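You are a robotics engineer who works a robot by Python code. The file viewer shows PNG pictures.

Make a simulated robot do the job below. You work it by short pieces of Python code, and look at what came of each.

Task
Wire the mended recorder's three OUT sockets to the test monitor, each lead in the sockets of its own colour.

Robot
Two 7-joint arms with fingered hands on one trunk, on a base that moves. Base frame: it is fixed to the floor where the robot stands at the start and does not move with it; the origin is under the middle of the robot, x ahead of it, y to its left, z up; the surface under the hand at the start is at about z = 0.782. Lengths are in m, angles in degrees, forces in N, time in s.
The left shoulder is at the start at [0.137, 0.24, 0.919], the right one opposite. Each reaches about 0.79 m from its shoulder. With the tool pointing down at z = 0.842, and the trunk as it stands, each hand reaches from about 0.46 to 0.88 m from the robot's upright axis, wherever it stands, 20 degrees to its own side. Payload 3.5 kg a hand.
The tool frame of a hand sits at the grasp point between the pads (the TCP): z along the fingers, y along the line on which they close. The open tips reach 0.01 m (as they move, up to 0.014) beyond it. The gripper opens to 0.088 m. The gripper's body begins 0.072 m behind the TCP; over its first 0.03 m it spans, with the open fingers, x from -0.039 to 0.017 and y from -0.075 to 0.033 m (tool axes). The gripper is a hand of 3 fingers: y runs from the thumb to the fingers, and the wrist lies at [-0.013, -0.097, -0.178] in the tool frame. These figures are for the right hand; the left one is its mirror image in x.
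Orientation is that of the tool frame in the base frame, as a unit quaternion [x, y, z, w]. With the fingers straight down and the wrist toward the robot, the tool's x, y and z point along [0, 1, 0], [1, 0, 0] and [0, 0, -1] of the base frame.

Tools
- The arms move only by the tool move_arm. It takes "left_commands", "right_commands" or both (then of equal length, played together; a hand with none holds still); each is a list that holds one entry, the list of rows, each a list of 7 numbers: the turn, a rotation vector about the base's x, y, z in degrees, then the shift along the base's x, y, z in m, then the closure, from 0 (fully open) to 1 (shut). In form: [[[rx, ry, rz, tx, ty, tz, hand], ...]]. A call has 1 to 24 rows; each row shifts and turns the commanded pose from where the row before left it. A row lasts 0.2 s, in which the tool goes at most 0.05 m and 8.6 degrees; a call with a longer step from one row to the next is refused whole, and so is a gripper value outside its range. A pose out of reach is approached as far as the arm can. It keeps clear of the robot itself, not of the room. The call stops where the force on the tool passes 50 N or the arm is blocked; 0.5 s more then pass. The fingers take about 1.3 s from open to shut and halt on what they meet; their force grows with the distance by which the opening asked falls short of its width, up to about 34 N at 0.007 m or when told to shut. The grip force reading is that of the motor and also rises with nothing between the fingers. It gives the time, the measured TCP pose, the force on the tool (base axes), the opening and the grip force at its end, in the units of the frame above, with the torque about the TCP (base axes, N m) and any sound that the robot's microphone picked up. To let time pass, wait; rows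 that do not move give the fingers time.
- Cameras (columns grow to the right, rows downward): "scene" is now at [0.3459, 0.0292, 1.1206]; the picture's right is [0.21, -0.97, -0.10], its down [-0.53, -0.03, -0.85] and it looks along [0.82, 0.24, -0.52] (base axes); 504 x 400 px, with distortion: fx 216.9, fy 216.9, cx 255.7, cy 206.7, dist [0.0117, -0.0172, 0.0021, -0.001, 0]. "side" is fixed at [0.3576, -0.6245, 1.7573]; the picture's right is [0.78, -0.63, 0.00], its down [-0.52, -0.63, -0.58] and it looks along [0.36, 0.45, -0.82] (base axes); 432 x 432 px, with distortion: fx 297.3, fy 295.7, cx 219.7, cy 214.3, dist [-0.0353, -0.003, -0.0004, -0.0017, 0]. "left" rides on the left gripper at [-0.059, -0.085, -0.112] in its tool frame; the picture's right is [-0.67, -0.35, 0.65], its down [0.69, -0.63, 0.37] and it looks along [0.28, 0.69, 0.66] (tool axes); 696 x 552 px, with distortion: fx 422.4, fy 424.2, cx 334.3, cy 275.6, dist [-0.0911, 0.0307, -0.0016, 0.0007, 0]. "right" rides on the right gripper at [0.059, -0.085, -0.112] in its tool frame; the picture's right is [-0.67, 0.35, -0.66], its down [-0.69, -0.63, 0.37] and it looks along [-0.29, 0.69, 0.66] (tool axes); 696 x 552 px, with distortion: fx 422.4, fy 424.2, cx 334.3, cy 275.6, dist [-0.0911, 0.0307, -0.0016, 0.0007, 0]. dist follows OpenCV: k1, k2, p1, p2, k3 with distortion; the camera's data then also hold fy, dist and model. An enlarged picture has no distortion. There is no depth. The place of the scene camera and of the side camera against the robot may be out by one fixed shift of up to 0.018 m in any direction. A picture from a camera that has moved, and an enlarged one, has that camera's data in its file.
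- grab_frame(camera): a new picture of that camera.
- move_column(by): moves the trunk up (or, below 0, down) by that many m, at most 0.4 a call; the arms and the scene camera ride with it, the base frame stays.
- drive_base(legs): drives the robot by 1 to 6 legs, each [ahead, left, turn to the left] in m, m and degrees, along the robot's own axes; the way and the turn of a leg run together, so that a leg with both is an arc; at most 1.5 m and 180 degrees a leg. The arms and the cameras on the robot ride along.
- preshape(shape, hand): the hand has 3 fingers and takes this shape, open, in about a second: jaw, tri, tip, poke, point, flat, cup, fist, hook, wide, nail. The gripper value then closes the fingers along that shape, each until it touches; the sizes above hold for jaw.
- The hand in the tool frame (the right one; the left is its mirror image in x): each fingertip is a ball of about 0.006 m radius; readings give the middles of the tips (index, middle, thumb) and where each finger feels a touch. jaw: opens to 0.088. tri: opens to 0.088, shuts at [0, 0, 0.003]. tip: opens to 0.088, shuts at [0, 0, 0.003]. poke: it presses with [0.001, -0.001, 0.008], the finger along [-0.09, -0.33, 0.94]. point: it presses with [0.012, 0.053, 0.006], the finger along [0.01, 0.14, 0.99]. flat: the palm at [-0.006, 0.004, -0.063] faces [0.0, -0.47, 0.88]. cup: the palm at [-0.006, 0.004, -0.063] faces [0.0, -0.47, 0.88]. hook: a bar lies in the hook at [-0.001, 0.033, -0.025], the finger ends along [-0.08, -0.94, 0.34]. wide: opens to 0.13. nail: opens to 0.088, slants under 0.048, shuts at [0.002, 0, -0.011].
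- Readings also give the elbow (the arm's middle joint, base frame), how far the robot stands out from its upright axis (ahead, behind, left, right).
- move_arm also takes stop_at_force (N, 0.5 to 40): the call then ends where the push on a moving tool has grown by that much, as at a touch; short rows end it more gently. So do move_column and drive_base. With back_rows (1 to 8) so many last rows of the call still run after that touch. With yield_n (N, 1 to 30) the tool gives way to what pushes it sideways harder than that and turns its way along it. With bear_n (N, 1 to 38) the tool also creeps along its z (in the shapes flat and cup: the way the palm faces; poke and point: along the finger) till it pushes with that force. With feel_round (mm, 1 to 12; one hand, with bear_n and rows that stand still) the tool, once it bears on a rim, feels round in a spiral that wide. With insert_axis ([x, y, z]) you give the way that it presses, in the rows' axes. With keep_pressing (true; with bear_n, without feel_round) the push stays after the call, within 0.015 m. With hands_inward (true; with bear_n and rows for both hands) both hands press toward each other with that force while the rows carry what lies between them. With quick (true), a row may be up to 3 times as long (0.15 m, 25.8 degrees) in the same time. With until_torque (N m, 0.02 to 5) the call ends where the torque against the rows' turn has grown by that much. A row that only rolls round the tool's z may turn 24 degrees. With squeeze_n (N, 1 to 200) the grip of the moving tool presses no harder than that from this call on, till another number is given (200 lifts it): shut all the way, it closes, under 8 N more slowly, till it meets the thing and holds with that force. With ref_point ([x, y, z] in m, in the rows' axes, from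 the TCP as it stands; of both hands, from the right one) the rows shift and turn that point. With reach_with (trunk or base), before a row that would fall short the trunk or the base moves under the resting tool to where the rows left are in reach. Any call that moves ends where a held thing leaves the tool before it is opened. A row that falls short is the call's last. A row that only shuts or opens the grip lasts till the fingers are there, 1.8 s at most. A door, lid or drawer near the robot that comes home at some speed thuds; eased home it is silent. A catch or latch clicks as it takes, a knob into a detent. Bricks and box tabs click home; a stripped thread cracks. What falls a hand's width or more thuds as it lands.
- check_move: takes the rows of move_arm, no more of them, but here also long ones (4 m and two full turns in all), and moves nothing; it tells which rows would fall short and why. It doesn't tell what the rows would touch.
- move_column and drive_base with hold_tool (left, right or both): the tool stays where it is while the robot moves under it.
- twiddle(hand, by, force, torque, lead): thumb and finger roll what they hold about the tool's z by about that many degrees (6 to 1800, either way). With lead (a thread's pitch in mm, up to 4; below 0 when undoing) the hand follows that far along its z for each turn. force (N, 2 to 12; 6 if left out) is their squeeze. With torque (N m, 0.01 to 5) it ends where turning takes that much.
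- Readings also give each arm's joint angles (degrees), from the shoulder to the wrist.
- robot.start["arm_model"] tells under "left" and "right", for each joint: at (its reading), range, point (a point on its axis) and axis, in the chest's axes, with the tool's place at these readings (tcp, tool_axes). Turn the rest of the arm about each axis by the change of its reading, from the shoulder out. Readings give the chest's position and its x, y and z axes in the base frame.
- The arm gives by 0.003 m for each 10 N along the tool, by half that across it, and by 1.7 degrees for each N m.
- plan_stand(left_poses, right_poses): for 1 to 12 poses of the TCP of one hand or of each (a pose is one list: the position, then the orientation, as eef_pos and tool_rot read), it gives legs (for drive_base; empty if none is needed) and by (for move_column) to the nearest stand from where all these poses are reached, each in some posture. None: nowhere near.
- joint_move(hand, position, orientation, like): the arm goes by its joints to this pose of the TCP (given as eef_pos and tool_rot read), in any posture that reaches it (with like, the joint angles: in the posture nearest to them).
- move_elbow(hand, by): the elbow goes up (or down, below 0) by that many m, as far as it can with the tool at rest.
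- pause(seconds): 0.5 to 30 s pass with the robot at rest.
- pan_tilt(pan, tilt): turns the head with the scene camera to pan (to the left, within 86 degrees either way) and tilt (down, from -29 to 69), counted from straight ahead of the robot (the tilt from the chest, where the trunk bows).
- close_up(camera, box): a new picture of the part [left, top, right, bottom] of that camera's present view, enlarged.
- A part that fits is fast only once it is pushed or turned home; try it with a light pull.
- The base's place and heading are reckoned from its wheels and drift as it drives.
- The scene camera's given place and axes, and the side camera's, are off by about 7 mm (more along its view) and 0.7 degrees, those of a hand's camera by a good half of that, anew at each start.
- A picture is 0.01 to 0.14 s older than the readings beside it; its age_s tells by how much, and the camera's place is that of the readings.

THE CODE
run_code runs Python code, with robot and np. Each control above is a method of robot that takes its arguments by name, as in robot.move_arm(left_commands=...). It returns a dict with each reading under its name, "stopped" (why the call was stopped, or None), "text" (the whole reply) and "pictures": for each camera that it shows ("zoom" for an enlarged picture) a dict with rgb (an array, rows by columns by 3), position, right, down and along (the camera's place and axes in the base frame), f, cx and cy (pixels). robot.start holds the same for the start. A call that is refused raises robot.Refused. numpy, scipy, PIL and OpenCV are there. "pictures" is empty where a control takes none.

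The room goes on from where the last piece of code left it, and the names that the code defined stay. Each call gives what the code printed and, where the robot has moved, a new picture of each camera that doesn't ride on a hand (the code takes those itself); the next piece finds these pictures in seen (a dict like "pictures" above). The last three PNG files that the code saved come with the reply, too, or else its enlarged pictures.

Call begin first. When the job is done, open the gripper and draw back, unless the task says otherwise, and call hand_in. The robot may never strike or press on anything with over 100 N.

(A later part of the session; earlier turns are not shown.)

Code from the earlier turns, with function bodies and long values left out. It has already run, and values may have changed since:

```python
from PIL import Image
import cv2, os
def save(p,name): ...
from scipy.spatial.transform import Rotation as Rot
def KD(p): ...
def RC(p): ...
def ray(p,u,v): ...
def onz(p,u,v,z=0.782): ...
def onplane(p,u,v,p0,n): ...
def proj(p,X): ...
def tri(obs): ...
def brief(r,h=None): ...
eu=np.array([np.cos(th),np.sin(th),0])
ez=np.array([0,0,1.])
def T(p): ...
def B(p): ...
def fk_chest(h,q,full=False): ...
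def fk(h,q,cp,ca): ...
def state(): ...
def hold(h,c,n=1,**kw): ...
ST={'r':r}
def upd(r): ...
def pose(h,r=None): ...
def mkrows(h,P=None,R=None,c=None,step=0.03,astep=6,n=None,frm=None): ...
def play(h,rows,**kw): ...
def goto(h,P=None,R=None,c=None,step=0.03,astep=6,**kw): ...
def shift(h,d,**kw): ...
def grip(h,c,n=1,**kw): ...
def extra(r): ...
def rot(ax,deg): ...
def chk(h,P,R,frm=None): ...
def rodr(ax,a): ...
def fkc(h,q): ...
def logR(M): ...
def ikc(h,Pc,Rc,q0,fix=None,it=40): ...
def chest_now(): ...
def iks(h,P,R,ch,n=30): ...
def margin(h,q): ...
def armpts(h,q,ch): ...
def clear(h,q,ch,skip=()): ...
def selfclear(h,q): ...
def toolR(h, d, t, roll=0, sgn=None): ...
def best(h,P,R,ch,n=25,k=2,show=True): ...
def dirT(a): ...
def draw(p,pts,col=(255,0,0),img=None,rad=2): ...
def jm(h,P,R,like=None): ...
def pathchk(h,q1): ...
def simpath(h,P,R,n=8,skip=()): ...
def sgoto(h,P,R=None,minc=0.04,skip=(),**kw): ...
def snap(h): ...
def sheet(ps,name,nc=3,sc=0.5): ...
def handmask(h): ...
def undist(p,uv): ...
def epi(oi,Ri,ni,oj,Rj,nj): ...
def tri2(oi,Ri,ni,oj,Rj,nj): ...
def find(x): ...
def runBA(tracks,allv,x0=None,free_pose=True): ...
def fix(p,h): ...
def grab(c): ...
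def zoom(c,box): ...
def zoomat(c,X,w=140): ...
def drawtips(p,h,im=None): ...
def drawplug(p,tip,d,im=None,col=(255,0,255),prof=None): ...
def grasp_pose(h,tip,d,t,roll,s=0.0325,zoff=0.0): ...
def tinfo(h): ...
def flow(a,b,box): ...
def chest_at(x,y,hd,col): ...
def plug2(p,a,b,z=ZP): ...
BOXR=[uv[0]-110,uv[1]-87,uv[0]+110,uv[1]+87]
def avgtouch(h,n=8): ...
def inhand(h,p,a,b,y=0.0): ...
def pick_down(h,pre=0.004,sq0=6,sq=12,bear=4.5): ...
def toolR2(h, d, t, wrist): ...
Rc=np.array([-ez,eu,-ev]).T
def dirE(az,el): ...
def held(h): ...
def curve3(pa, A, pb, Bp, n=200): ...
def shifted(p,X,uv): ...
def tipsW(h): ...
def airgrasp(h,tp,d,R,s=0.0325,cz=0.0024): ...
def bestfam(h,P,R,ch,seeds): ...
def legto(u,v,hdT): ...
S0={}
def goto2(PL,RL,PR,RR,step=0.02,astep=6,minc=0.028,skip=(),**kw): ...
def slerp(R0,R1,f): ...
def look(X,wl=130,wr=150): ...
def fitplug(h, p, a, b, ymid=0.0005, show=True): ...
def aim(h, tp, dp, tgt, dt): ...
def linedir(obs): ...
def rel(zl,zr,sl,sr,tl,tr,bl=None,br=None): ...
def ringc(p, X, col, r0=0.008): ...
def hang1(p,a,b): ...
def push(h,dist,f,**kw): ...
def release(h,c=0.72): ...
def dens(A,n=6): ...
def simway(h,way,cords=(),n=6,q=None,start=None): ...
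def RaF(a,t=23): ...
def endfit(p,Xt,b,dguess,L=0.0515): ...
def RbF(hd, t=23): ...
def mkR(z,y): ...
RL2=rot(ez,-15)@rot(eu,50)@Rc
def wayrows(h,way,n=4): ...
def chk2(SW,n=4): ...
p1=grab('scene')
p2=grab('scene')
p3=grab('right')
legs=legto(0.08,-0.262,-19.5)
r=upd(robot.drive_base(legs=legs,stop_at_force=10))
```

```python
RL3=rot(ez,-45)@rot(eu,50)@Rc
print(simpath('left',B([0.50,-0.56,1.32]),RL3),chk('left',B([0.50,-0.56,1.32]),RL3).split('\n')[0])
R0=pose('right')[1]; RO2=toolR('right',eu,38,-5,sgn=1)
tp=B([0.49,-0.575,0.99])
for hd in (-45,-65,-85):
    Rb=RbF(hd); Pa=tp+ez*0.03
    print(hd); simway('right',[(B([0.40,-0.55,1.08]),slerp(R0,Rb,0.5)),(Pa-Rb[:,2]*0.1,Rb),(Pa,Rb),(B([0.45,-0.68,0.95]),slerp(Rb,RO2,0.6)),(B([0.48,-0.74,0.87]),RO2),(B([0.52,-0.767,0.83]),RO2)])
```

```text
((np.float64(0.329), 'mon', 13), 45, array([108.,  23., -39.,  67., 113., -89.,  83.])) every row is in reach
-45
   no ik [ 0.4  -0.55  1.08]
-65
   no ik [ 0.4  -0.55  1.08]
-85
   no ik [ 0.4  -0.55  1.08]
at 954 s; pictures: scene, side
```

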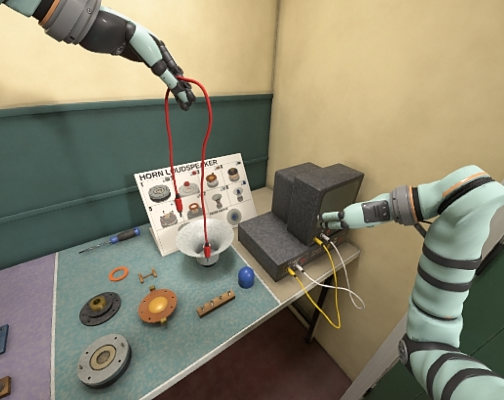

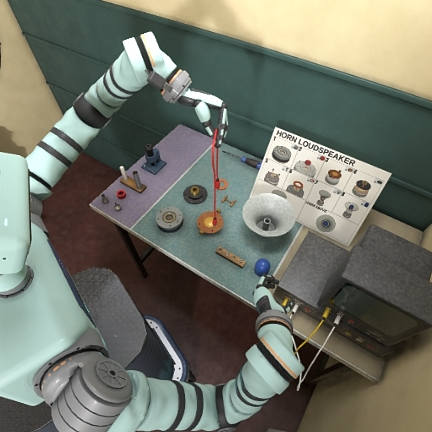

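```python
for tpT in ([0.58,-0.62,0.95],[0.55,-0.66,0.95]):
  tp=B(tpT)
  for hd in (-45,-65,-85):
    Rb=RbF(hd); Pa=tp+ez*0.03
    print(tpT,hd); simway('right',[(B([0.52,-0.64,1.04]),slerp(R0,Rb,0.5)),(Pa-Rb[:,2]*0.08,Rb),(Pa,Rb),(B([0.48,-0.69,0.94]),slerp(Rb,RO2,0.6)),(B([0.48,-0.74,0.87]),RO2),(B([0.52,-0.767,0.83]),RO2)])
```

```text
[0.58, -0.62, 0.95] -45
   [ 0.52 -0.64  1.04] (np.float64(0.145), 'door', 9) margin 10 [  39.  -13.   28.  126.   61. -121.  -63.] cords []
   [ 0.528 -0.568  1.011] (np.float64(0.16), 'mon', 14) margin 0 [ 19. -23.   2. 129.  19. -82. -73.] cords []
   [ 0.58 -0.62  0.98] (np.float64(0.12), 'rec', 14) margin 1 [ 27. -14.  10. 114.  25. -72. -76.] cords []
   [ 0.48 -0.69  0.94] (np.float64(0.106), 'rec', 14) margin 0 [ 13. -23.  15. 124.  -9. -55.   9.] cords []
   [ 0.48 -0.74  0.87] (np.float64(0.078), 'rec', 13) margin 0 [ 24. -23.  31. 112. -14. -68.  70.] cords []
   [ 0.52  -0.767  0.83 ] (np.float64(0.031), 'rec', 13) margin 1 [ 29. -16.  33.  96. -17. -59.  75.] cords []
[0.58, -0.62, 0.95] -65
   [ 0.52 -0.64  1.04] (np.float64(0.149), 'door', 9) margin 12 [  35.  -11.   19.  128.   45. -112.  -58.] cords []
   [ 0.549 -0.553  1.011] (np.float64(0.166), 'horn', 13) margin 2 [ 23. -21. -12. 117. -17. -76. -43.] cords []
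   [ 0.58 -0.62  0.98] (np.float64(0.123), 'horn', 13) margin 3 [ 27. -12.  -2. 109.  -9. -69. -45.] cords []
   [ 0.48 -0.69  0.94] (np.float64(0.103), 'mon', 13) margin 0 [ 18. -23.  12. 122. -20. -66.  23.] cords []
   [ 0.48 -0.74  0.87] (np.float64(0.078), 'rec', 13) margin 0 [ 24. -23.  31. 112. -14. -68.  70.] cords []
   [ 0.52  -0.767  0.83 ] (np.float64(0.031), 'rec', 13) margin 1 [ 29. -16.  33.  96. -17. -59.  75.] cords []
[0.58, -0.62, 0.95] -85
   [ 0.52 -0.64  1.04] (np.float64(0.154), 'door', 9) margin 11 [  33.   -8.    9.  127.   31. -107.  -47.] cords []
   [ 0.574 -0.547  1.011] (np.float64(0.135), 'horn', 13) margin 4 [ 36. -19. -14.  98. -35. -91.  -9.] cords []
   [ 0.58 -0.62  0.98] (np.float64(0.109), 'horn', 13) margin 5 [ 35. -11.  -9.  98. -29. -83. -12.] cords []
   [ 0.48 -0.69  0.94] (np.float64(0.098), 'mon', 13) margin 0 [ 23. -23.  12. 119. -27. -77.  34.] cords []
   [ 0.48 -0.74  0.87] (np.float64(0.078), 'rec', 13) margin 0 [ 24. -23.  31. 112. -14. -68.  70.] cords []
   [ 0.52  -0.767  0.83 ] (np.float64(0.031), 'rec', 13) margin 1 [ 29. -16.  33.  96. -17. -59.  75.] cords []
[0.55, -0.66, 0.95] -45
   [ 0.52 -0.64  1.04] (np.float64(0.145), 'door', 9) margin 10 [  39.  -13.   28.  126.   61. -121.  -63.] cords []
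   [ 0.498 -0.608  1.011] (np.float64(0.156), 'mon', 14) margin 0 [ 19. -23.  11. 134.  30. -89. -78.] cords []
   [ 0.55 -0.66  0.98] (np.float64(0.118), 'rec', 13) margin 2 [ 26. -14.  18. 118.  35. -78. -82.] cords []
   [ 0.48 -0.69  0.94] (np.float64(0.108), 'mon', 13) margin 0 [ 13. -23.  15. 124.  -9. -55.   9.] cords []
   [ 0.48 -0.74  0.87] (np.float64(0.078), 'rec', 13) margin 0 [ 24. -23.  31. 112. -14. -68.  70.] cords []
   [ 0.52  -0.767  0.83 ] (np.float64(0.031), 'rec', 13) margin 1 [ 29. -16.  33.  96. -17. -59.  75.] cords []
[0.55, -0.66, 0.95] -65
   [ 0.52 -0.64  1.04] (np.float64(0.149), 'door', 9) margin 12 [  35.  -11.   19.  128.   45. -112.  -58.] cords []
   [ 0.519 -0.593  1.011] (np.float64(0.167), 'mon', 14) margin 4 [ 20. -19.  -7. 125.  -9. -78. -49.] cords []
   [ 0.55 -0.66  0.98] (np.float64(0.119), 'rec', 13) margin 6 [ 24.  -9.   2. 115.  -0. -70. -51.] cords []
   [ 0.48 -0.69  0.94] (np.float64(0.103), 'mon', 13) margin 0 [ 18. -23.  12. 122. -20. -66.  23.] cords []
   [ 0.48 -0.74  0.87] (np.float64(0.078), 'rec', 13) margin 0 [ 24. -23.  31. 112. -14. -68.  70.] cords []
   [ 0.52  -0.767  0.83 ] (np.float64(0.031), 'rec', 13) margin 1 [ 29. -16.  33.  96. -17. -59.  75.] cords []
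[0.55, -0.66, 0.95] -85
   [ 0.52 -0.64  1.04] (np.float64(0.154), 'door', 9) margin 11 [  33.   -8.    9.  127.   31. -107.  -47.] cords []
   [ 0.544 -0.587  1.011] (np.float64(0.153), 'low', 15) margin 7 [ 31. -16. -13. 108. -30. -90. -16.] cords []
   [ 0.55 -0.66  0.98] (np.float64(0.118), 'rec', 13) margin 9 [ 30.  -7.  -7. 106. -23. -82. -18.] cords []
   [ 0.48 -0.69  0.94] (np.float64(0.098), 'mon', 13) margin 0 [ 23. -23.  12. 119. -27. -77.  34.] cords []
   [ 0.48 -0.74  0.87] (np.float64(0.078), 'rec', 13) margin 0 [ 24. -23.  31. 112. -14. -68.  70.] cords []
   [ 0.52  -0.767  0.83 ] (np.float64(0.031), 'rec', 13) margin 1 [ 29. -16.  33.  96. -17. -59.  75.] cords []
at 954 s; pictures: none, as the robot has not moved
```

```python
r=upd(robot.move_elbow(hand='right',by=0.09)); brief(r,'right'); print(T(r['right_elbow']))
tp=B([0.56,-0.65,0.96]); Pa=tp+ez*0.03
for hd in (-55,-75):
    Rb=RbF(hd)
    way=[(B([0.52,-0.64,1.05]),slerp(R0,Rb,0.5)),(Pa-Rb[:,2]*0.08,Rb),(Pa,Rb),(B([0.485,-0.69,0.94]),slerp(Rb,RO2,0.6)),(B([0.48,-0.74,0.87]),RO2),(B([0.52,-0.767,0.83]),RO2)]
    print(hd); simway('right',way); print(robot.check_move(right_commands=[wayrows('right',way,4)])['text'].split('\n')[0][:300])
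```

```text
t=955.0 stopped=None base=[0.1591, -0.2268, -0.5] chest=[0.1641, -0.2268, 1.1744] travel=[-0.25, 0.205]
 right: pos=[0.6086, -0.5163, 1.1087] q=[0.022, 0.906, -0.01, 0.423] F=[0.0, 1.0, 0.5] w=0.0377 g=0.1 j=[21.0, 62.7, 16.7, 128.5, 110.2, -84.2, -38.8] elb=[0.2882, -0.7297, 1.0523]
[ 0.0513 -0.7829  1.0523]
-55
   [ 0.52 -0.64  1.05] (np.float64(0.06), 'door', 4) margin 14 [ 33.  43. -10. 127.  59. -83. -22.] cords []
   [ 0.518 -0.59   1.021] (np.float64(0.12), 'door', 4) margin 13 [ 31.  26. -26. 130.  21. -96.  -6.] cords []
   [ 0.56 -0.65  0.99] (np.float64(0.127), 'rec', 14) margin 16 [ 32.  34. -24. 117.  20. -77.  -9.] cords []
   [ 0.485 -0.69   0.94 ] (np.float64(0.103), 'mon', 13) margin 20 [ 14.  -3.  -0. 122. -12. -74.  43.] cords []
   [ 0.48 -0.74  0.87] (np.float64(0.078), 'rec', 13) margin 4 [ 22. -19.  26. 112. -12. -71.  76.] cords []
   [ 0.52  -0.767  0.83 ] (np.float64(0.031), 'rec', 13) margin 5 [ 26. -13.  28.  96. -16. -62.  80.] cords []
every row is in reach
-75
   [ 0.52 -0.64  1.05] (np.float64(0.059), 'door', 4) margin 12 [ 37.  43. -17. 128.  51. -93.  -6.] cords []
   [ 0.541 -0.579  1.021] (np.float64(0.126), 'door', 4) margin 16 [  43.   19.  -36.  116.   14. -119.   19.] cords []
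   [ 0.56 -0.65  0.99] (np.float64(0.13), 'rec', 14) margin 29 [  42.   31.  -35.  111.   15. -103.   19.] cords []
   [ 0.485 -0.69   0.94 ] (np.float64(0.098), 'mon', 13) margin 24 [  20.   11.  -10.  120.   -3. -100.   69.] cords []
   [ 0.48 -0.74  0.87] (np.float64(0.078), 'mon', 13) margin 23 [ 16.  -0.   9. 111.  -3. -84.  99.] cords []
   [ 0.52  -0.767  0.83 ] (np.float64(0.031), 'rec', 13) margin 23 [ 21.   4.   9.  96.  -6. -73. 103.] cords []
every row is in reach
at 955 s; pictures: scene, side
```

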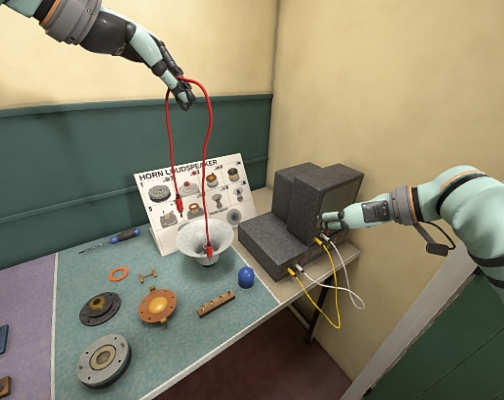

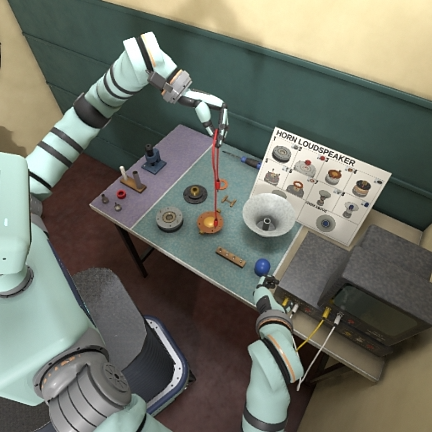

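```python
Rb=RbF(-75); RL3=rot(ez,-38)@rot(eu,50)@Rc
r=sgoto('left',B([0.60,-0.40,1.335]),RL2,step=0.008)
r=sgoto('right',B([0.50,-0.65,1.05]),slerp(R0,Rb,0.5),step=0.015,astep=5)
r=sgoto('right',B([0.49,-0.59,1.02]),Rb,step=0.015,astep=5)
brief(ST['r'],'right')
print(simpath('left',B([0.585,-0.62,1.30]),RL3),chk('left',B([0.585,-0.62,1.30]),RL3).split('\n')[0])
```

```text
t=962.3 stopped=None base=[0.1591, -0.2269, -0.5] chest=[0.1636, -0.2258, 1.1746] travel=[-0.25, 0.205]
 right: pos=[0.6461, -0.4114, 1.0175] q=[0.398, 0.733, -0.265, 0.483] F=[0.0, 0.3, -0.5] w=0.0377 g=0.0 j=[34.7, 20.4, -34.2, 128.6, 14.0, -123.6, 17.2] elb=[0.3736, -0.5369, 0.9276]
None left hand would fall short: row 12 (row 12: the arm is stretched; short by 0.005 m and 0.0 degrees; the last pose is in reach with the trunk moved by 0.05 m; with reach_with the robot looks for a place from which the rows are in reach)
at 962 s; pictures: scene, side
```

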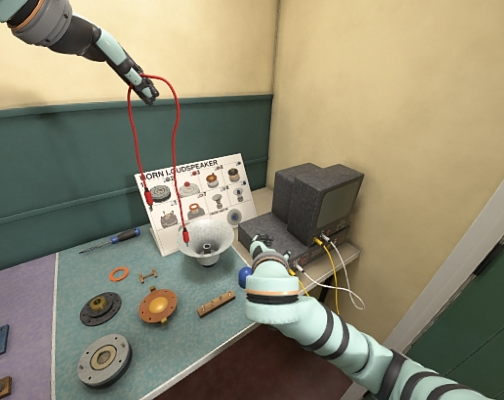

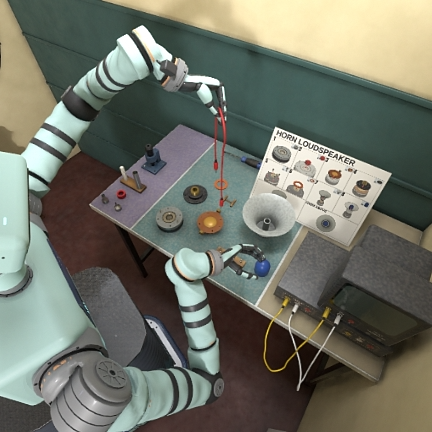

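```python
RL3=rot(ez,-28)@rot(eu,43)@Rc
r=sgoto('left',B([0.585,-0.58,1.32]),RL3,step=0.006)
r=sgoto('left',B([0.555,-0.645,1.29]),RL3,step=0.004)
upd(robot.pause(seconds=4)); brief(ST['r'],'left')
X=B([0.54,-0.66,0.99])
z1=zoomat('right',X,300); save(z1,'a.png'); zs=zoomat('scene',X,110); save(zs,'b.png'); zl=zoomat('left',X,200); save(zl,'c.png')
```

```text
t=979.2 stopped=None base=[0.1591, -0.2269, -0.5] chest=[0.1652, -0.2274, 1.1749] travel=[-0.25, 0.205]
 left: pos=[0.7253, -0.4419, 1.2911] q=[0.703, 0.589, -0.306, 0.256] F=[-0.1, 0.5, -0.2] w=0.0 g=19.8 j=[111.3, 12.3, -44.1, 49.1, 94.8, -72.7, 88.2] elb=[0.5105, -0.0804, 1.2702]
at 979 s; pictures: scene, side, a.png, b.png, c.png
```

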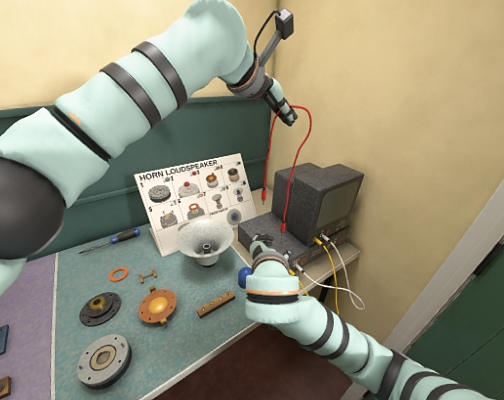

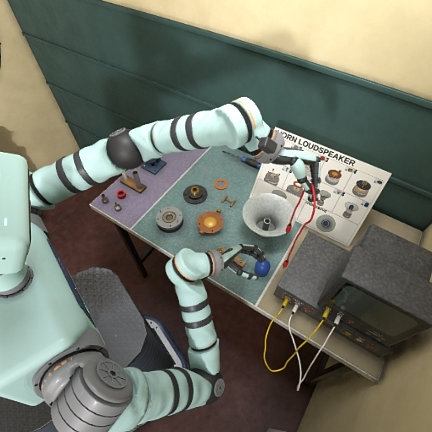

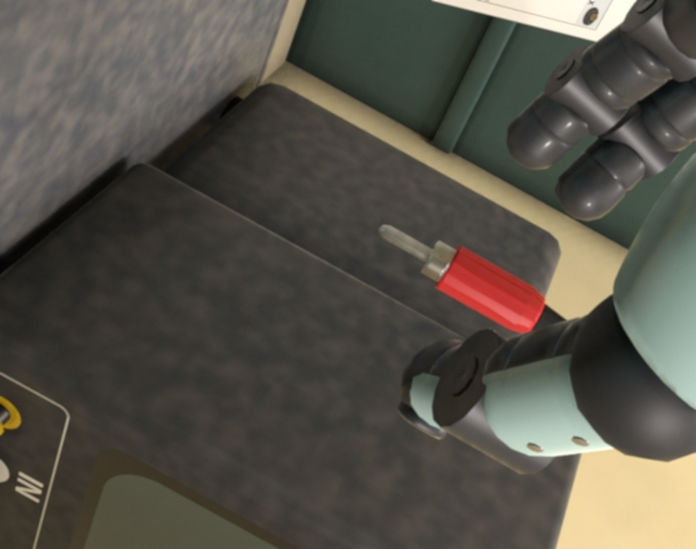

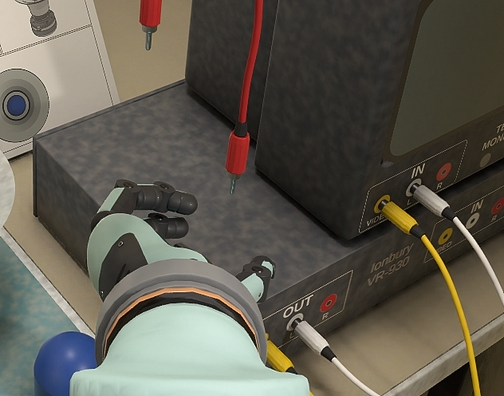

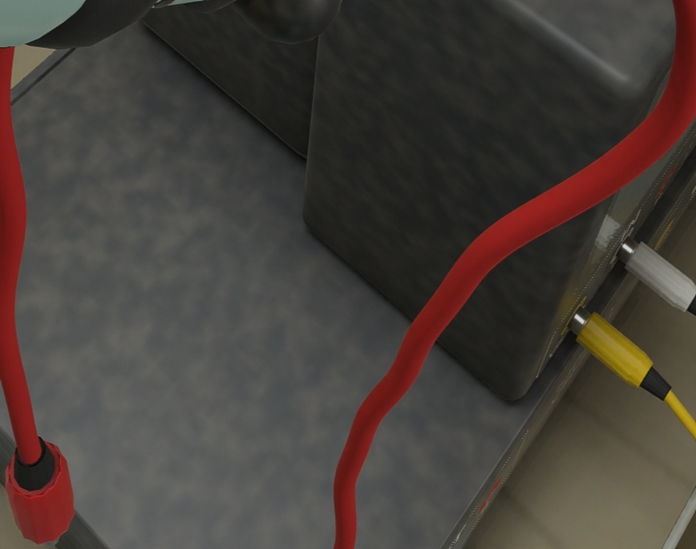

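```python
print(proj(zs,tipsW('right')))
zs2=shifted(zs,tipsW('right'),[[177,228],[185,203],[262,268]])
t_,er=tri([(z1,382,230),(zs2,232,193)]); print(T(t_),er)
dp=linedir([(z1,(382,230),(534,313)),(zs2,(232,193),(242,125))]); dp*=-np.sign(dp[2]); print(T(dp))
sheet([drawplug(z1,t_,dp),drawplug(zs2,t_,dp)],'a.png',2,1.0)
```

```text
[[179.3435 244.7817]
 [187.6606 221.9266]
 [260.6242 290.1385]]
shift [ -1.2094 -19.2823]
[ 0.5359 -0.6416  0.9919] [0.0002, 0.0002]
[ 0.1842 -0.1655 -0.9689]
at 979 s; pictures: a.png
```

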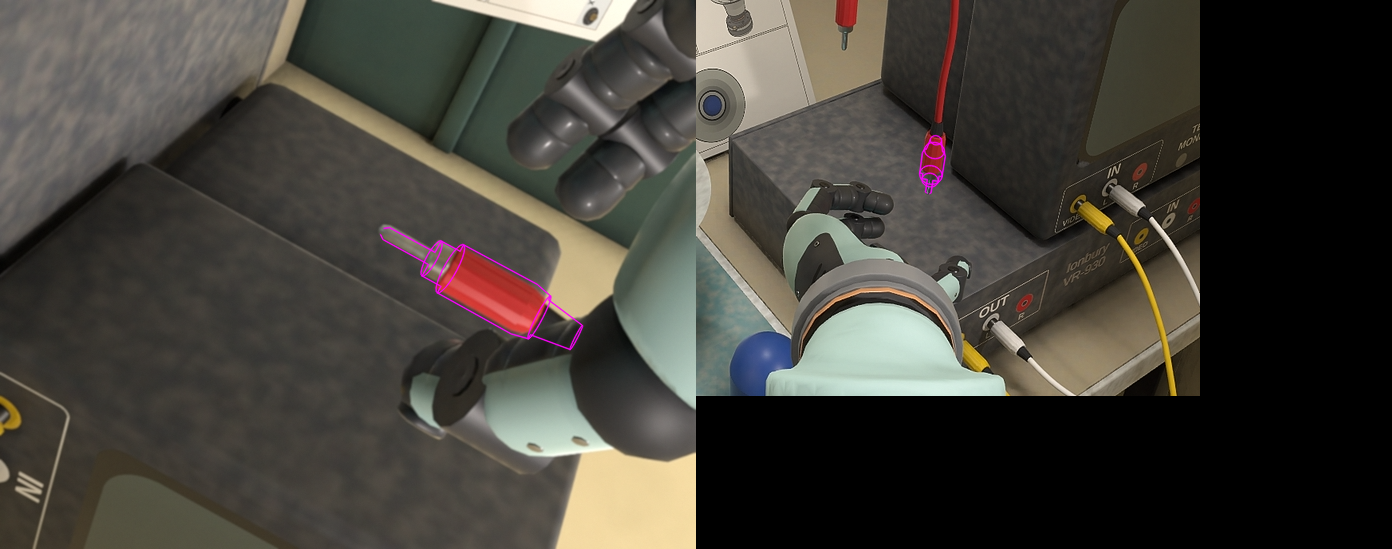

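```python
tp=t_; Pa=tp+ez*0.030-Rb[:,2]*0.003; Pb=Pa-Rb[:,2]*0.045
r=sgoto('right',Pb,Rb,step=0.012); upd(robot.pause(seconds=1))
z2=zoomat('right',tp+ez*0.026,220); save(z2,'a.png')
zl=zoomat('left',tp+ez*0.04,130); Image.fromarray(drawtips(zl,'right')).save('b.png'); print(proj(zl,tipsW('right')))
zd=zoomat('side',tp+ez*0.03,72); Image.fromarray(drawtips(zd,'right')).save('c.png'); print(proj(zd,tipsW('right')))
```

```text
[[  42.4128  983.9233]
 [  61.088   921.8586]
 [ 382.8274 1228.4539]]
[[141.5872 128.446 ]
 [156.3493 118.548 ]
 [114.8059 219.6863]]
at 981 s; pictures: scene, side, a.png, b.png, c.png
```

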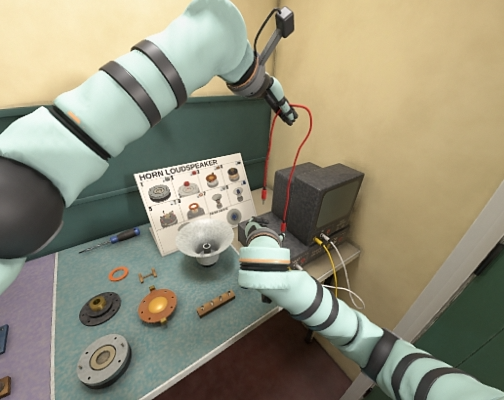

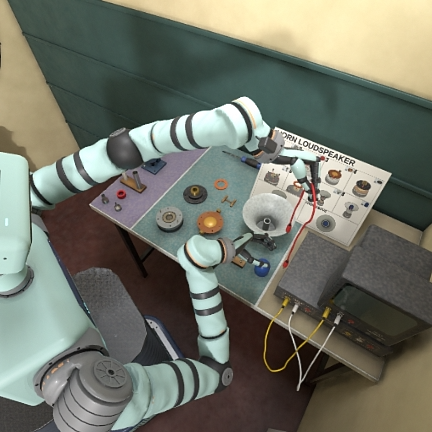

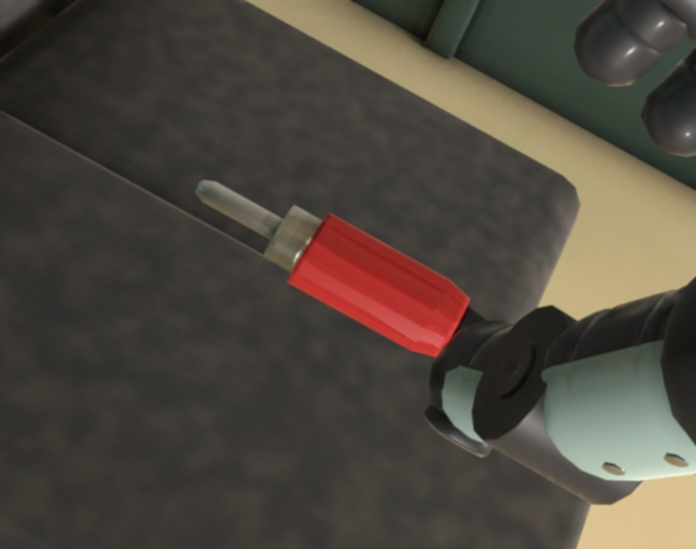

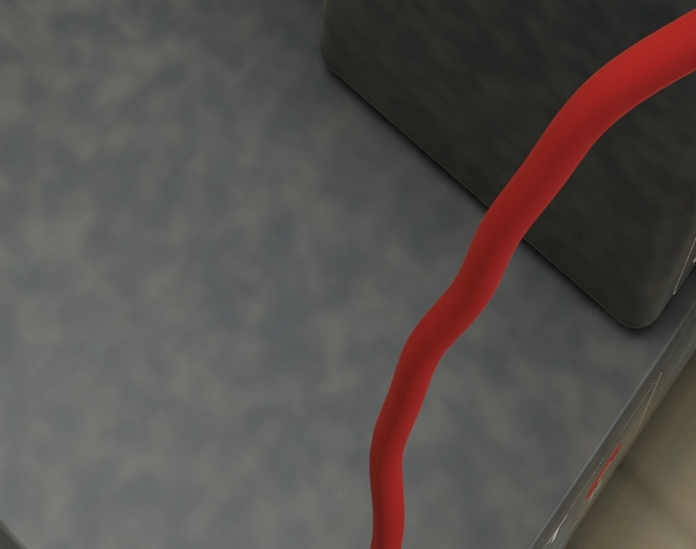

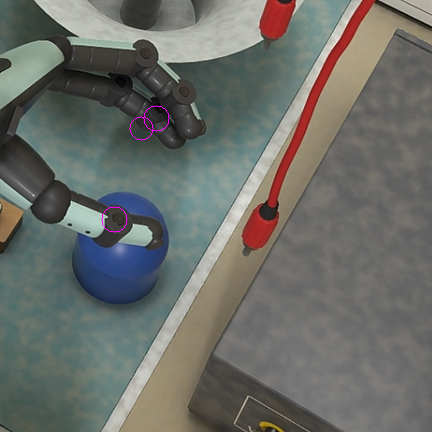

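```python
zd2=shifted(zd,tipsW('right'),[[174,137],[191,127],[150,232]])
t_,er=tri([(z2,199,188),(zd2,247,252)]); print(T(t_),er)
print(T(tri([(z2,199,188),(z1,382,230)])[0]))
b_,er=tri([(z2,454,326),(zd2,269,212)]); print(T(b_),er,np.linalg.norm(b_-t_))
dp=(t_-b_)/np.linalg.norm(t_-b_); print(T(dp))
sheet([drawplug(z2,t_,dp),drawplug(zd2,t_,dp),drawplug(z1,t_,dp),drawplug(zs2,t_,dp)],'a.png',2,1.0)
```

```text
shift [34.0859  9.7732]
[ 0.5386 -0.6448  0.9915] [0.0005, 0.0005]
[ 0.5339 -0.6399  0.9924]
[ 0.5405 -0.6472  1.0345] [0.0001, 0.0001] 0.04318426206358257
[-0.0421  0.056  -0.9975]
at 981 s; pictures: a.png
```

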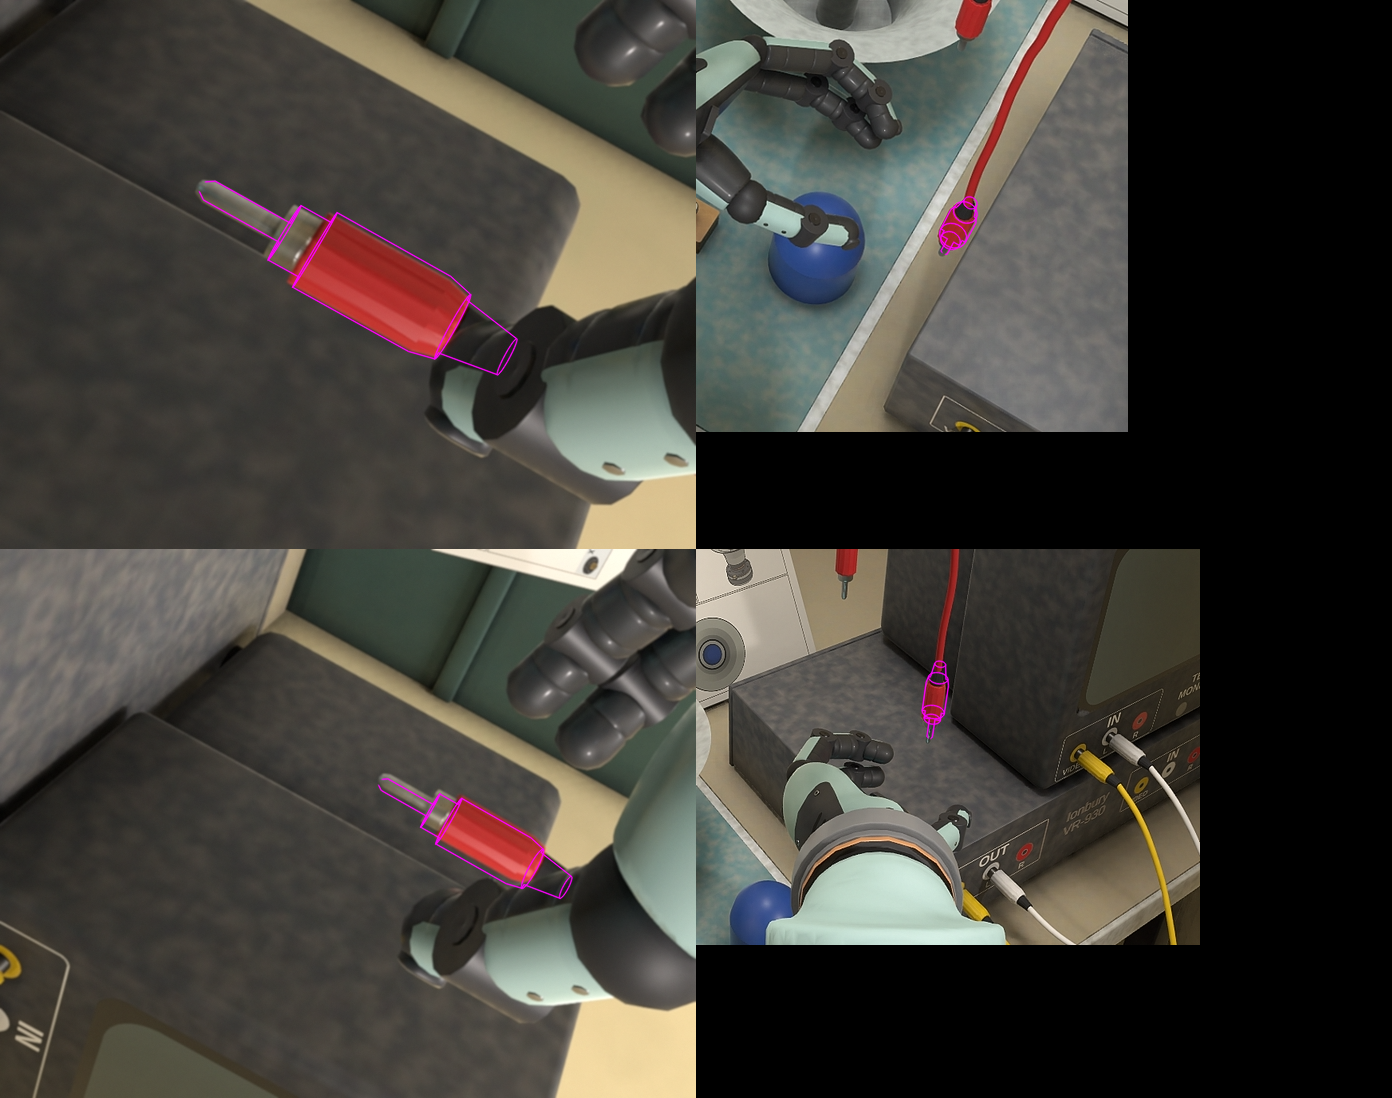

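```python
tp=t_.copy()
ax=np.cross(-ez,dp); Q=Rot.from_rotvec(ax).as_matrix(); Rb2=Q@RbF(-75,23)
Pa=airgrasp('right',tp,dp,Rb2,s=0.0315,cz=0.0025)
r=goto('right',Pa-Rb2[:,2]*0.03,Rb2,step=0.008,astep=3)
r=shift('right',Pa-pose('right')[0],step=0.008); upd(robot.pause(seconds=0.5))
r=grip('right',0.72,n=2); upd(robot.pause(seconds=0.5))
z3=zoomat('right',tp+ez*0.026,200); zd=zoomat('side',tp+ez*0.03,72)
sheet([drawplug(z3,tp,dp),cv2.resize(zd['rgb'],None,fx=1.27,fy=1.27)],'a.png',2,1.0); save(z3,'b.png'); print(T(pose('right')[0]-Pa)); print(proj(zd,tipsW('right')))
```

```text
[-0.0001 -0.0011  0.0022]
[[224.3566 185.3563]
 [244.8579 174.8831]
 [214.8463 247.6031]]
at 986 s; pictures: scene, side, a.png, b.png
```

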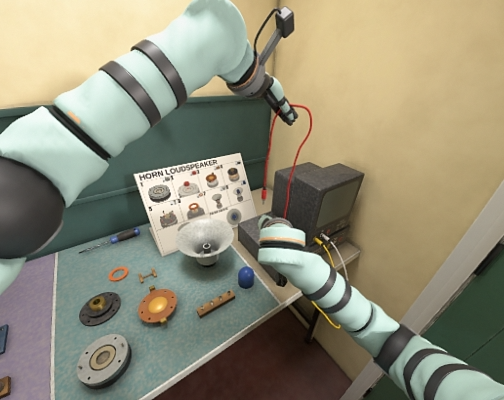

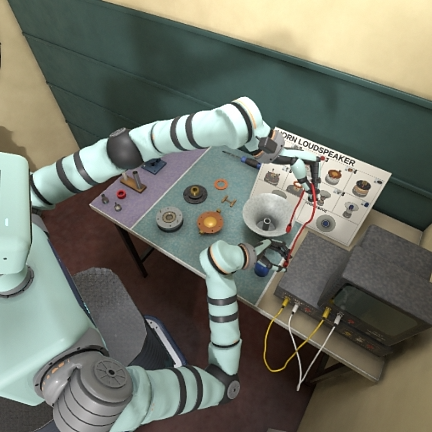

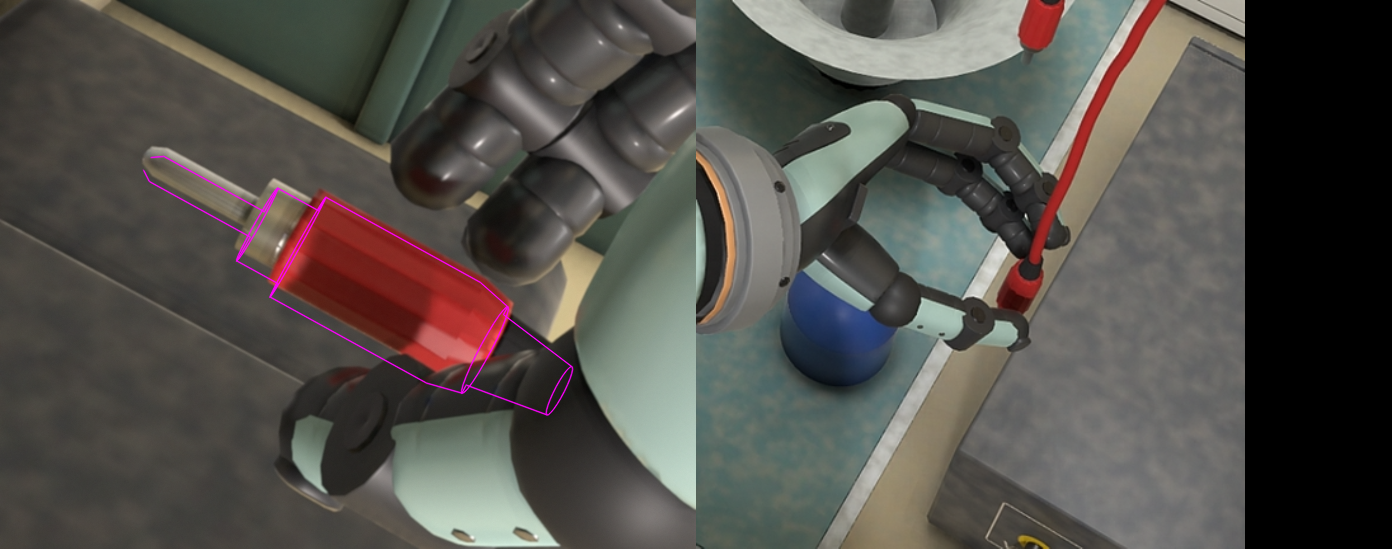

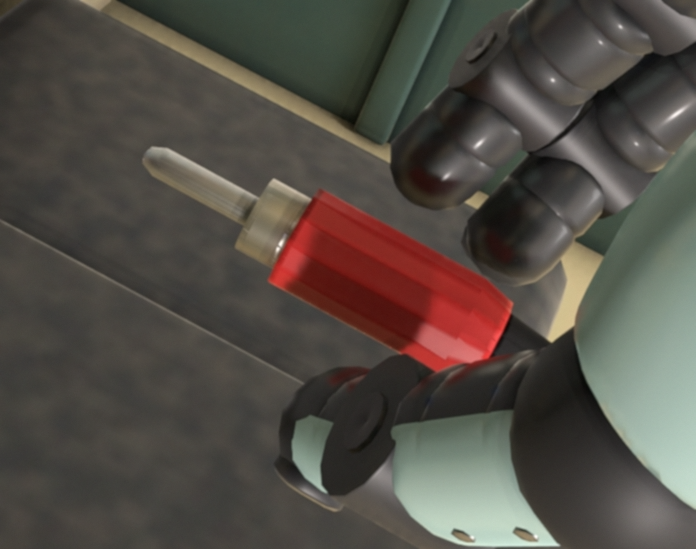

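```python
zd2=shifted(zd,tipsW('right'),[[254,191],[281,183],[247,261]])
b_,er=tri([(z3,490,338),(zd2,262,216)]); P,R=pose('right'); print(T(b_),er)
g=R.T@(b_+dp*0.0115-P); print('grip pt in tool (side)',g)
o,rr=ray(z3,490,338); k=(tp-dp*0.043-o)@rr; g2=R.T@(o+k*rr+dp*0.0115-P); print('by earlier depth',g2)
gm=(g+g2)/2; dl=gm-np.array([-0.0012,0,0.0027]); print('shift',dl)
r=shift('right',R@dl,step=0.002)
z3=zoomat('right',tp+ez*0.026,200)
r=grip('right',0.78,n=2); r=grip('right',1.0,n=4,squeeze_n=5); tinfo('right')
r=grip('right',1.0,n=4,squeeze_n=10); tinfo('right'); avgtouch('right',4)
z4=zoom('right',BOXR); zd=zoomat('side',tp+ez*0.03,72)
sheet([z3,z4,zd],'a.png',2,1.0)
```

```text
shift [32.6464  9.0525]
[ 0.54   -0.6471  1.0337] [0.0017, 0.0017]
grip pt in tool (side) [0.0019 0.0001 0.0027]
by earlier depth [0.0015 0.0016 0.0018]
shift [ 0.0029  0.0008 -0.0005]
  w 0.006 g 5.3 tips [[0.0048, 0.0067, 0.0046], [-0.0086, 0.0098, 0.0027], [-0.0001, -0.0109, 0.0015]] touch [[0.0036, 0.0041, 0.0054], [-0.0084, 0.0067, 0.0021], [-0.001, -0.0064, 0.005]] F [0.0, 0.02, 0.16] | right joints allow a turn about the tool's z of: [120.0, -300.0]
  w 0.007 g 10.4 tips [[0.0063, 0.0064, 0.0027], [-0.0086, 0.0098, 0.0027], [0.0007, -0.0092, 0.0017]] touch [[0.005, 0.0035, 0.0039], [-0.0095, 0.0058, 0.0004], [-0.0009, -0.0065, 0.003]] F [-0.24, 0.02, 0.21] | right joints allow a turn about the tool's z of: [120.0, -300.0]
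  touch [[0.0046, 0.003, 0.0042], [-0.0092, 0.0054, 0.001], [-0.0005, -0.0062, 0.0037]] tips [[0.0063, 0.0064, 0.0027], [-0.0091, 0.0096, 0.0031], [0.0009, -0.0097, 0.002]] F [-0.01  0.1   0.21] g 9.7
at 992 s; pictures: scene, side, a.png
```

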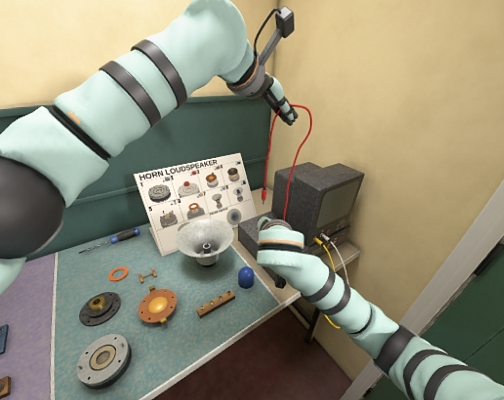

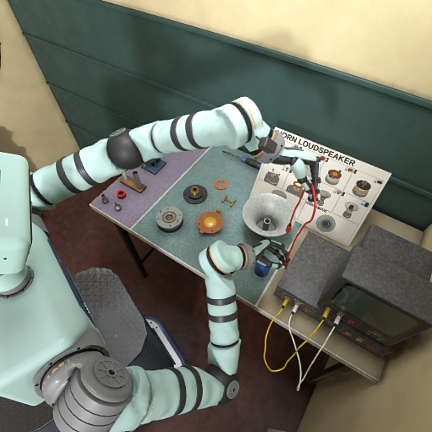

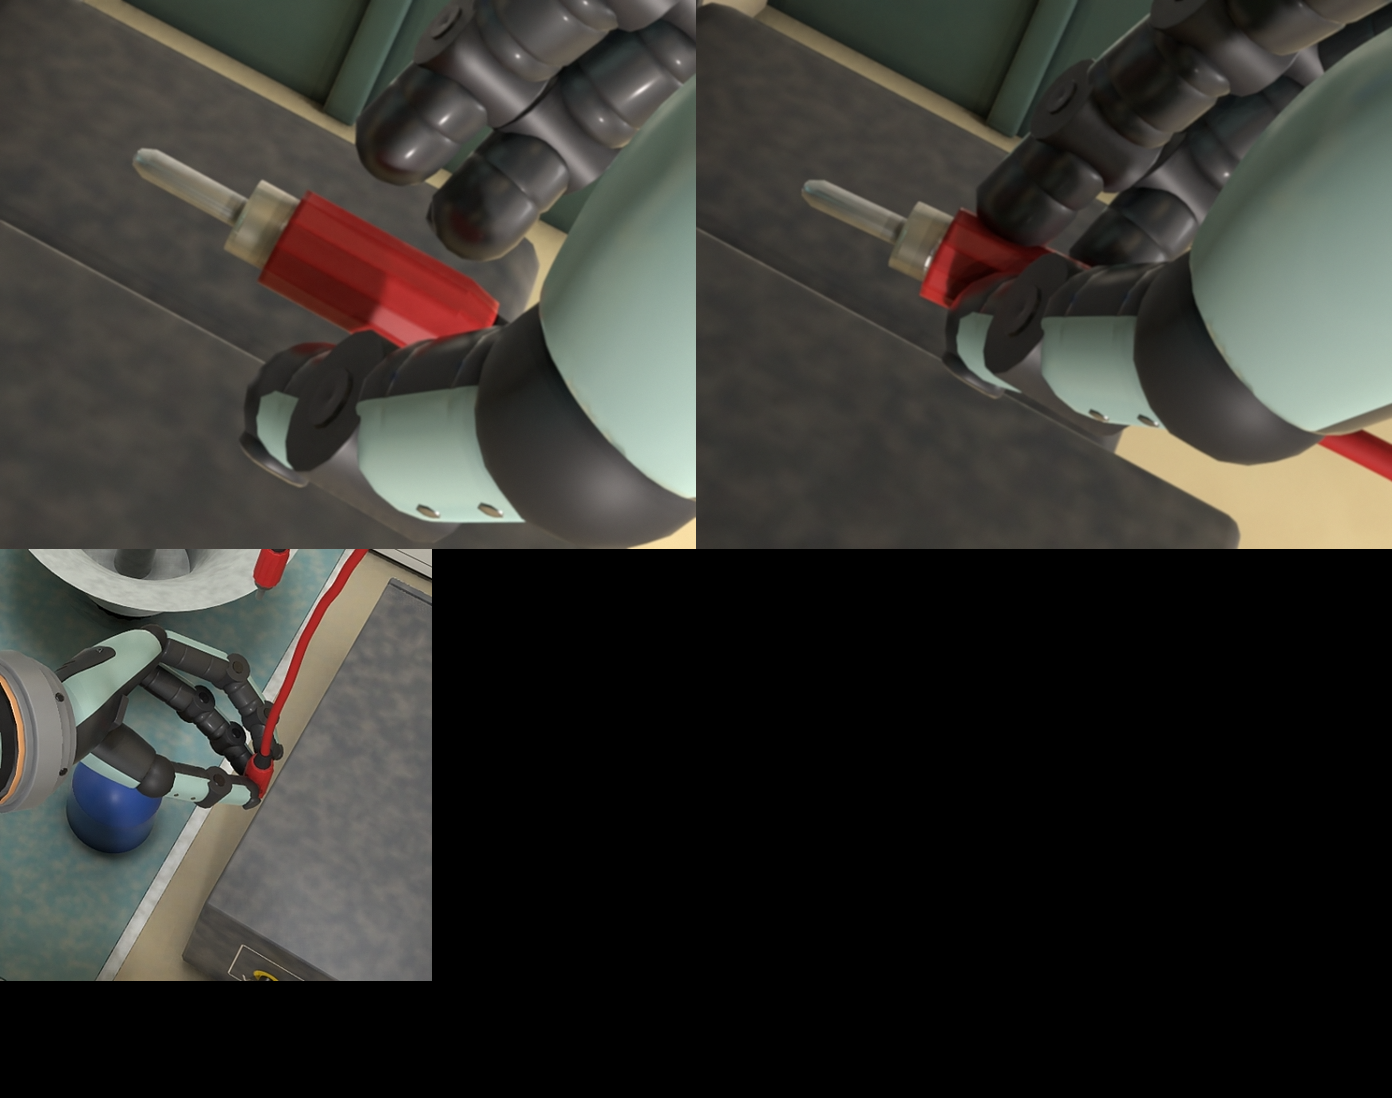

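```python
r=grip('right',0.55,n=3,squeeze_n=200)
P,R=pose('right'); r=shift('right',-R[:,2]*0.05,step=0.01); r=shift('right',B([-0.045,0,0]),step=0.01)
upd(robot.pause(seconds=1))
r=sgoto('left',B([0.585,-0.62,1.31]),RL3,step=0.004)
r=sgoto('left',B([0.585,-0.40,1.335]),RL2,step=0.006)
ch=chest_now()
for roll in (0,-5):
    out=best('right',S0['mr']-eu*0.02,toolR('right',eu,40,roll),ch,n=60,k=6)
brief(ST['r'])
upd(robot.pan_tilt(pan=-45,tilt=30)); ps=grab('scene'); save(ps,'a.png')
```

```text
right none
    right none
t=1010.2 stopped=None base=[0.1591, -0.2269, -0.5] chest=[0.1647, -0.2256, 1.174] travel=[-0.25, 0.205]
 left: pos=[0.6786, -0.2042, 1.3358] q=[0.647, 0.682, -0.236, 0.245] F=[-0.1, -1.0, 0.1] w=0.0 g=20.0 j=[104.7, 51.4, -42.5, 91.2, 111.5, -96.9, 113.3] elb=[0.486, 0.1255, 1.2942]
 right: pos=[0.642, -0.4211, 1.0442] q=[0.401, 0.751, -0.262, 0.455] F=[0.0, 0.9, 0.3] w=0.0374 g=0.1 j=[36.7, 16.6, -26.7, 131.3, 23.1, -131.4, 14.3] elb=[0.3846, -0.5201, 0.9309]
at 1014 s; pictures: scene, side, a.png
```

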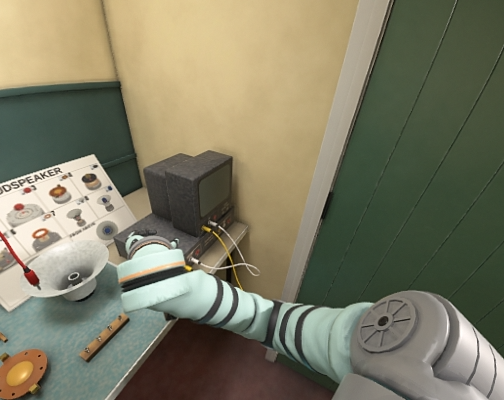

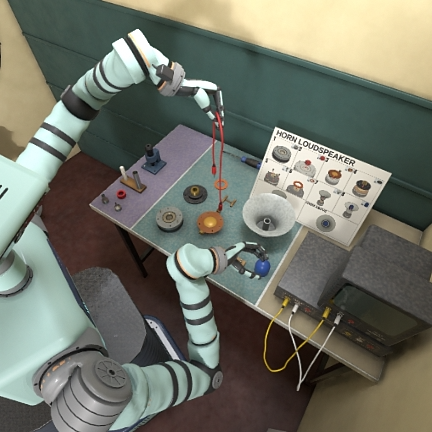

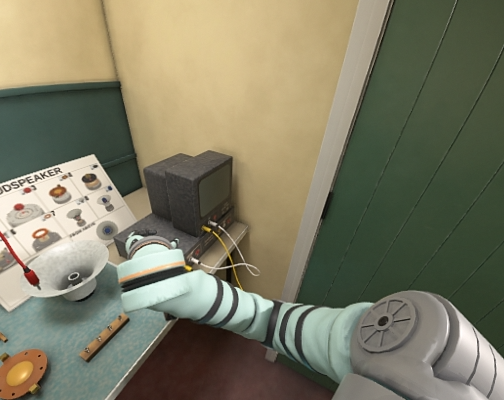

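```python
zs=zoom('scene',[200,280,350,399]); save(zs,'a.png')
pl=grab('left'); save(pl,'b.png')
for (u,v,hd,col) in [(0.14,-0.26,-19,0.25),(0.16,-0.28,-15,0.25),(0.16,-0.30,-10,0.25),(0.12,-0.28,-19,0.17),(0.19,-0.30,-15,0.25)]:
    b=B([u,v,0]); c=chest_at(b[0],b[1],hd+17.8,col); print(u,v,hd,col)
    best('right',S0['mr']-eu*0.016,toolR('right',eu,40,-4),c,n=30,k=2)
print(T([0.1591,-0.2269,0]))
```

```text
0.14 -0.26 -19 0.25
    right [  45.   47.   11.   44.  120. -118. -104.] m 42 (np.float64(0.023), 'mon', 13) self 0.233 elb [ 0.23 -0.75  1.04]
    right [  77.   70. -109.   45.  -22.   81.  -11.] m 38 (np.float64(0.022), 'door', 6) self 0.261 elb [ 0.23 -0.79  1.17]
0.16 -0.28 -15 0.25
    right [  29.   48.   20.   63.  124. -121.  -94.] m 40 (np.float64(0.023), 'mon', 13) self 0.234 elb [ 0.22 -0.77  1.  ]
    right [  28.   53.   12.   63. -124.  112.    8.] m 40 (np.float64(0.012), 'door', 6) self 0.248 elb [ 0.2  -0.78  1.02]
0.16 -0.3 -10 0.25
    right [  24.   40.   39.   74.  123. -137.  -81.] m 27 (np.float64(0.023), 'mon', 13) self 0.21 elb [ 0.24 -0.76  0.97]
    right [  28.   35.   46.   74.  124. -150.  -74.] m 14 (np.float64(0.023), 'mon', 13) self 0.196 elb [ 0.27 -0.74  0.96]
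0.12 -0.28 -19 0.17
    right [  46.   51.   17.   67.  131. -129.  -78.] m 33 (np.float64(0.014), 'door', 6) self 0.243 elb [ 0.22 -0.79  0.95]
    right [  46.   51.   17.   67. -142.  129.   10.] m 22 (np.float64(0.014), 'door', 6) self 0.243 elb [ 0.22 -0.79  0.95]
0.19 -0.3 -15 0.25
    right [  26.   38.   35.   75.  125. -138.  -80.] m 26 (np.float64(0.023), 'mon', 13) self 0.204 elb [ 0.25 -0.76  0.96]
    right [ 89.  28. 130.  76.  55. 145. -85.] m 17 (np.float64(0.023), 'mon', 13) self 0.202 elb [ 0.45 -0.7   1.16]
[ 0.0821 -0.2647  0.    ]
at 1014 s; pictures: a.png, b.png
```

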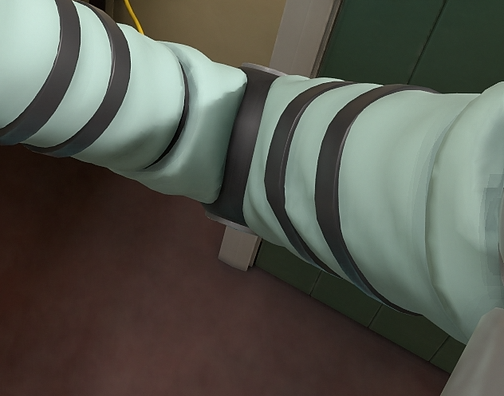

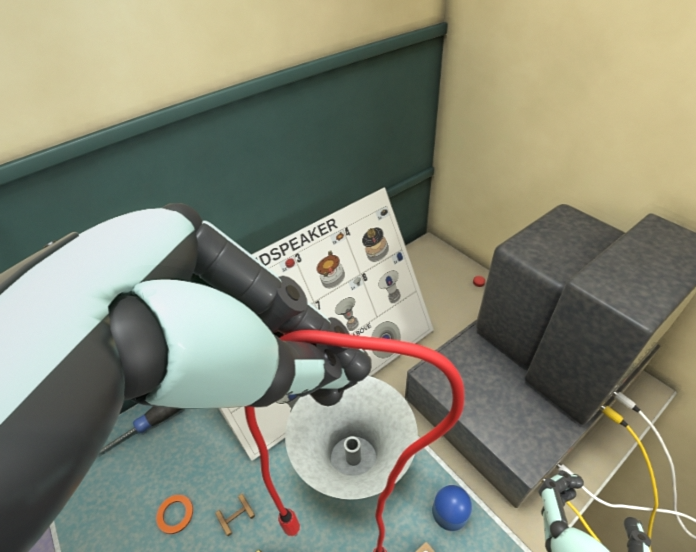

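```python
for p in [(218,260),(246,270),(258,266),(445,372)]: print(T(onz(zs,*p,0.0)))
for p in [(428,232),(677,392)]: print(T(onz(pl,*p,0.782)))
print(T(tri([(pl,445,25),(ps,118,80)])[0]),tri([(pl,445,25),(ps,118,80)])[1])
print('mr in left',proj(pl,S0['mr']),proj(pl,S0['my']))
```

```text
[ 0.2672 -0.9164  0.    ]
[ 0.2194 -0.9257  0.    ]
[ 0.2036 -0.9409  0.    ]
[-0.109  -0.9477  0.    ]
[ 1.0934 -1.0099  0.782 ]
[ 0.4866 -1.0288  0.782 ]
[ 1.0971 -1.0111  1.2631] [0.0059, 0.0059]
mr in left [629.0435 380.1161] [603.8907 406.7114]
at 1014 s; pictures: none, as the robot has not moved
```

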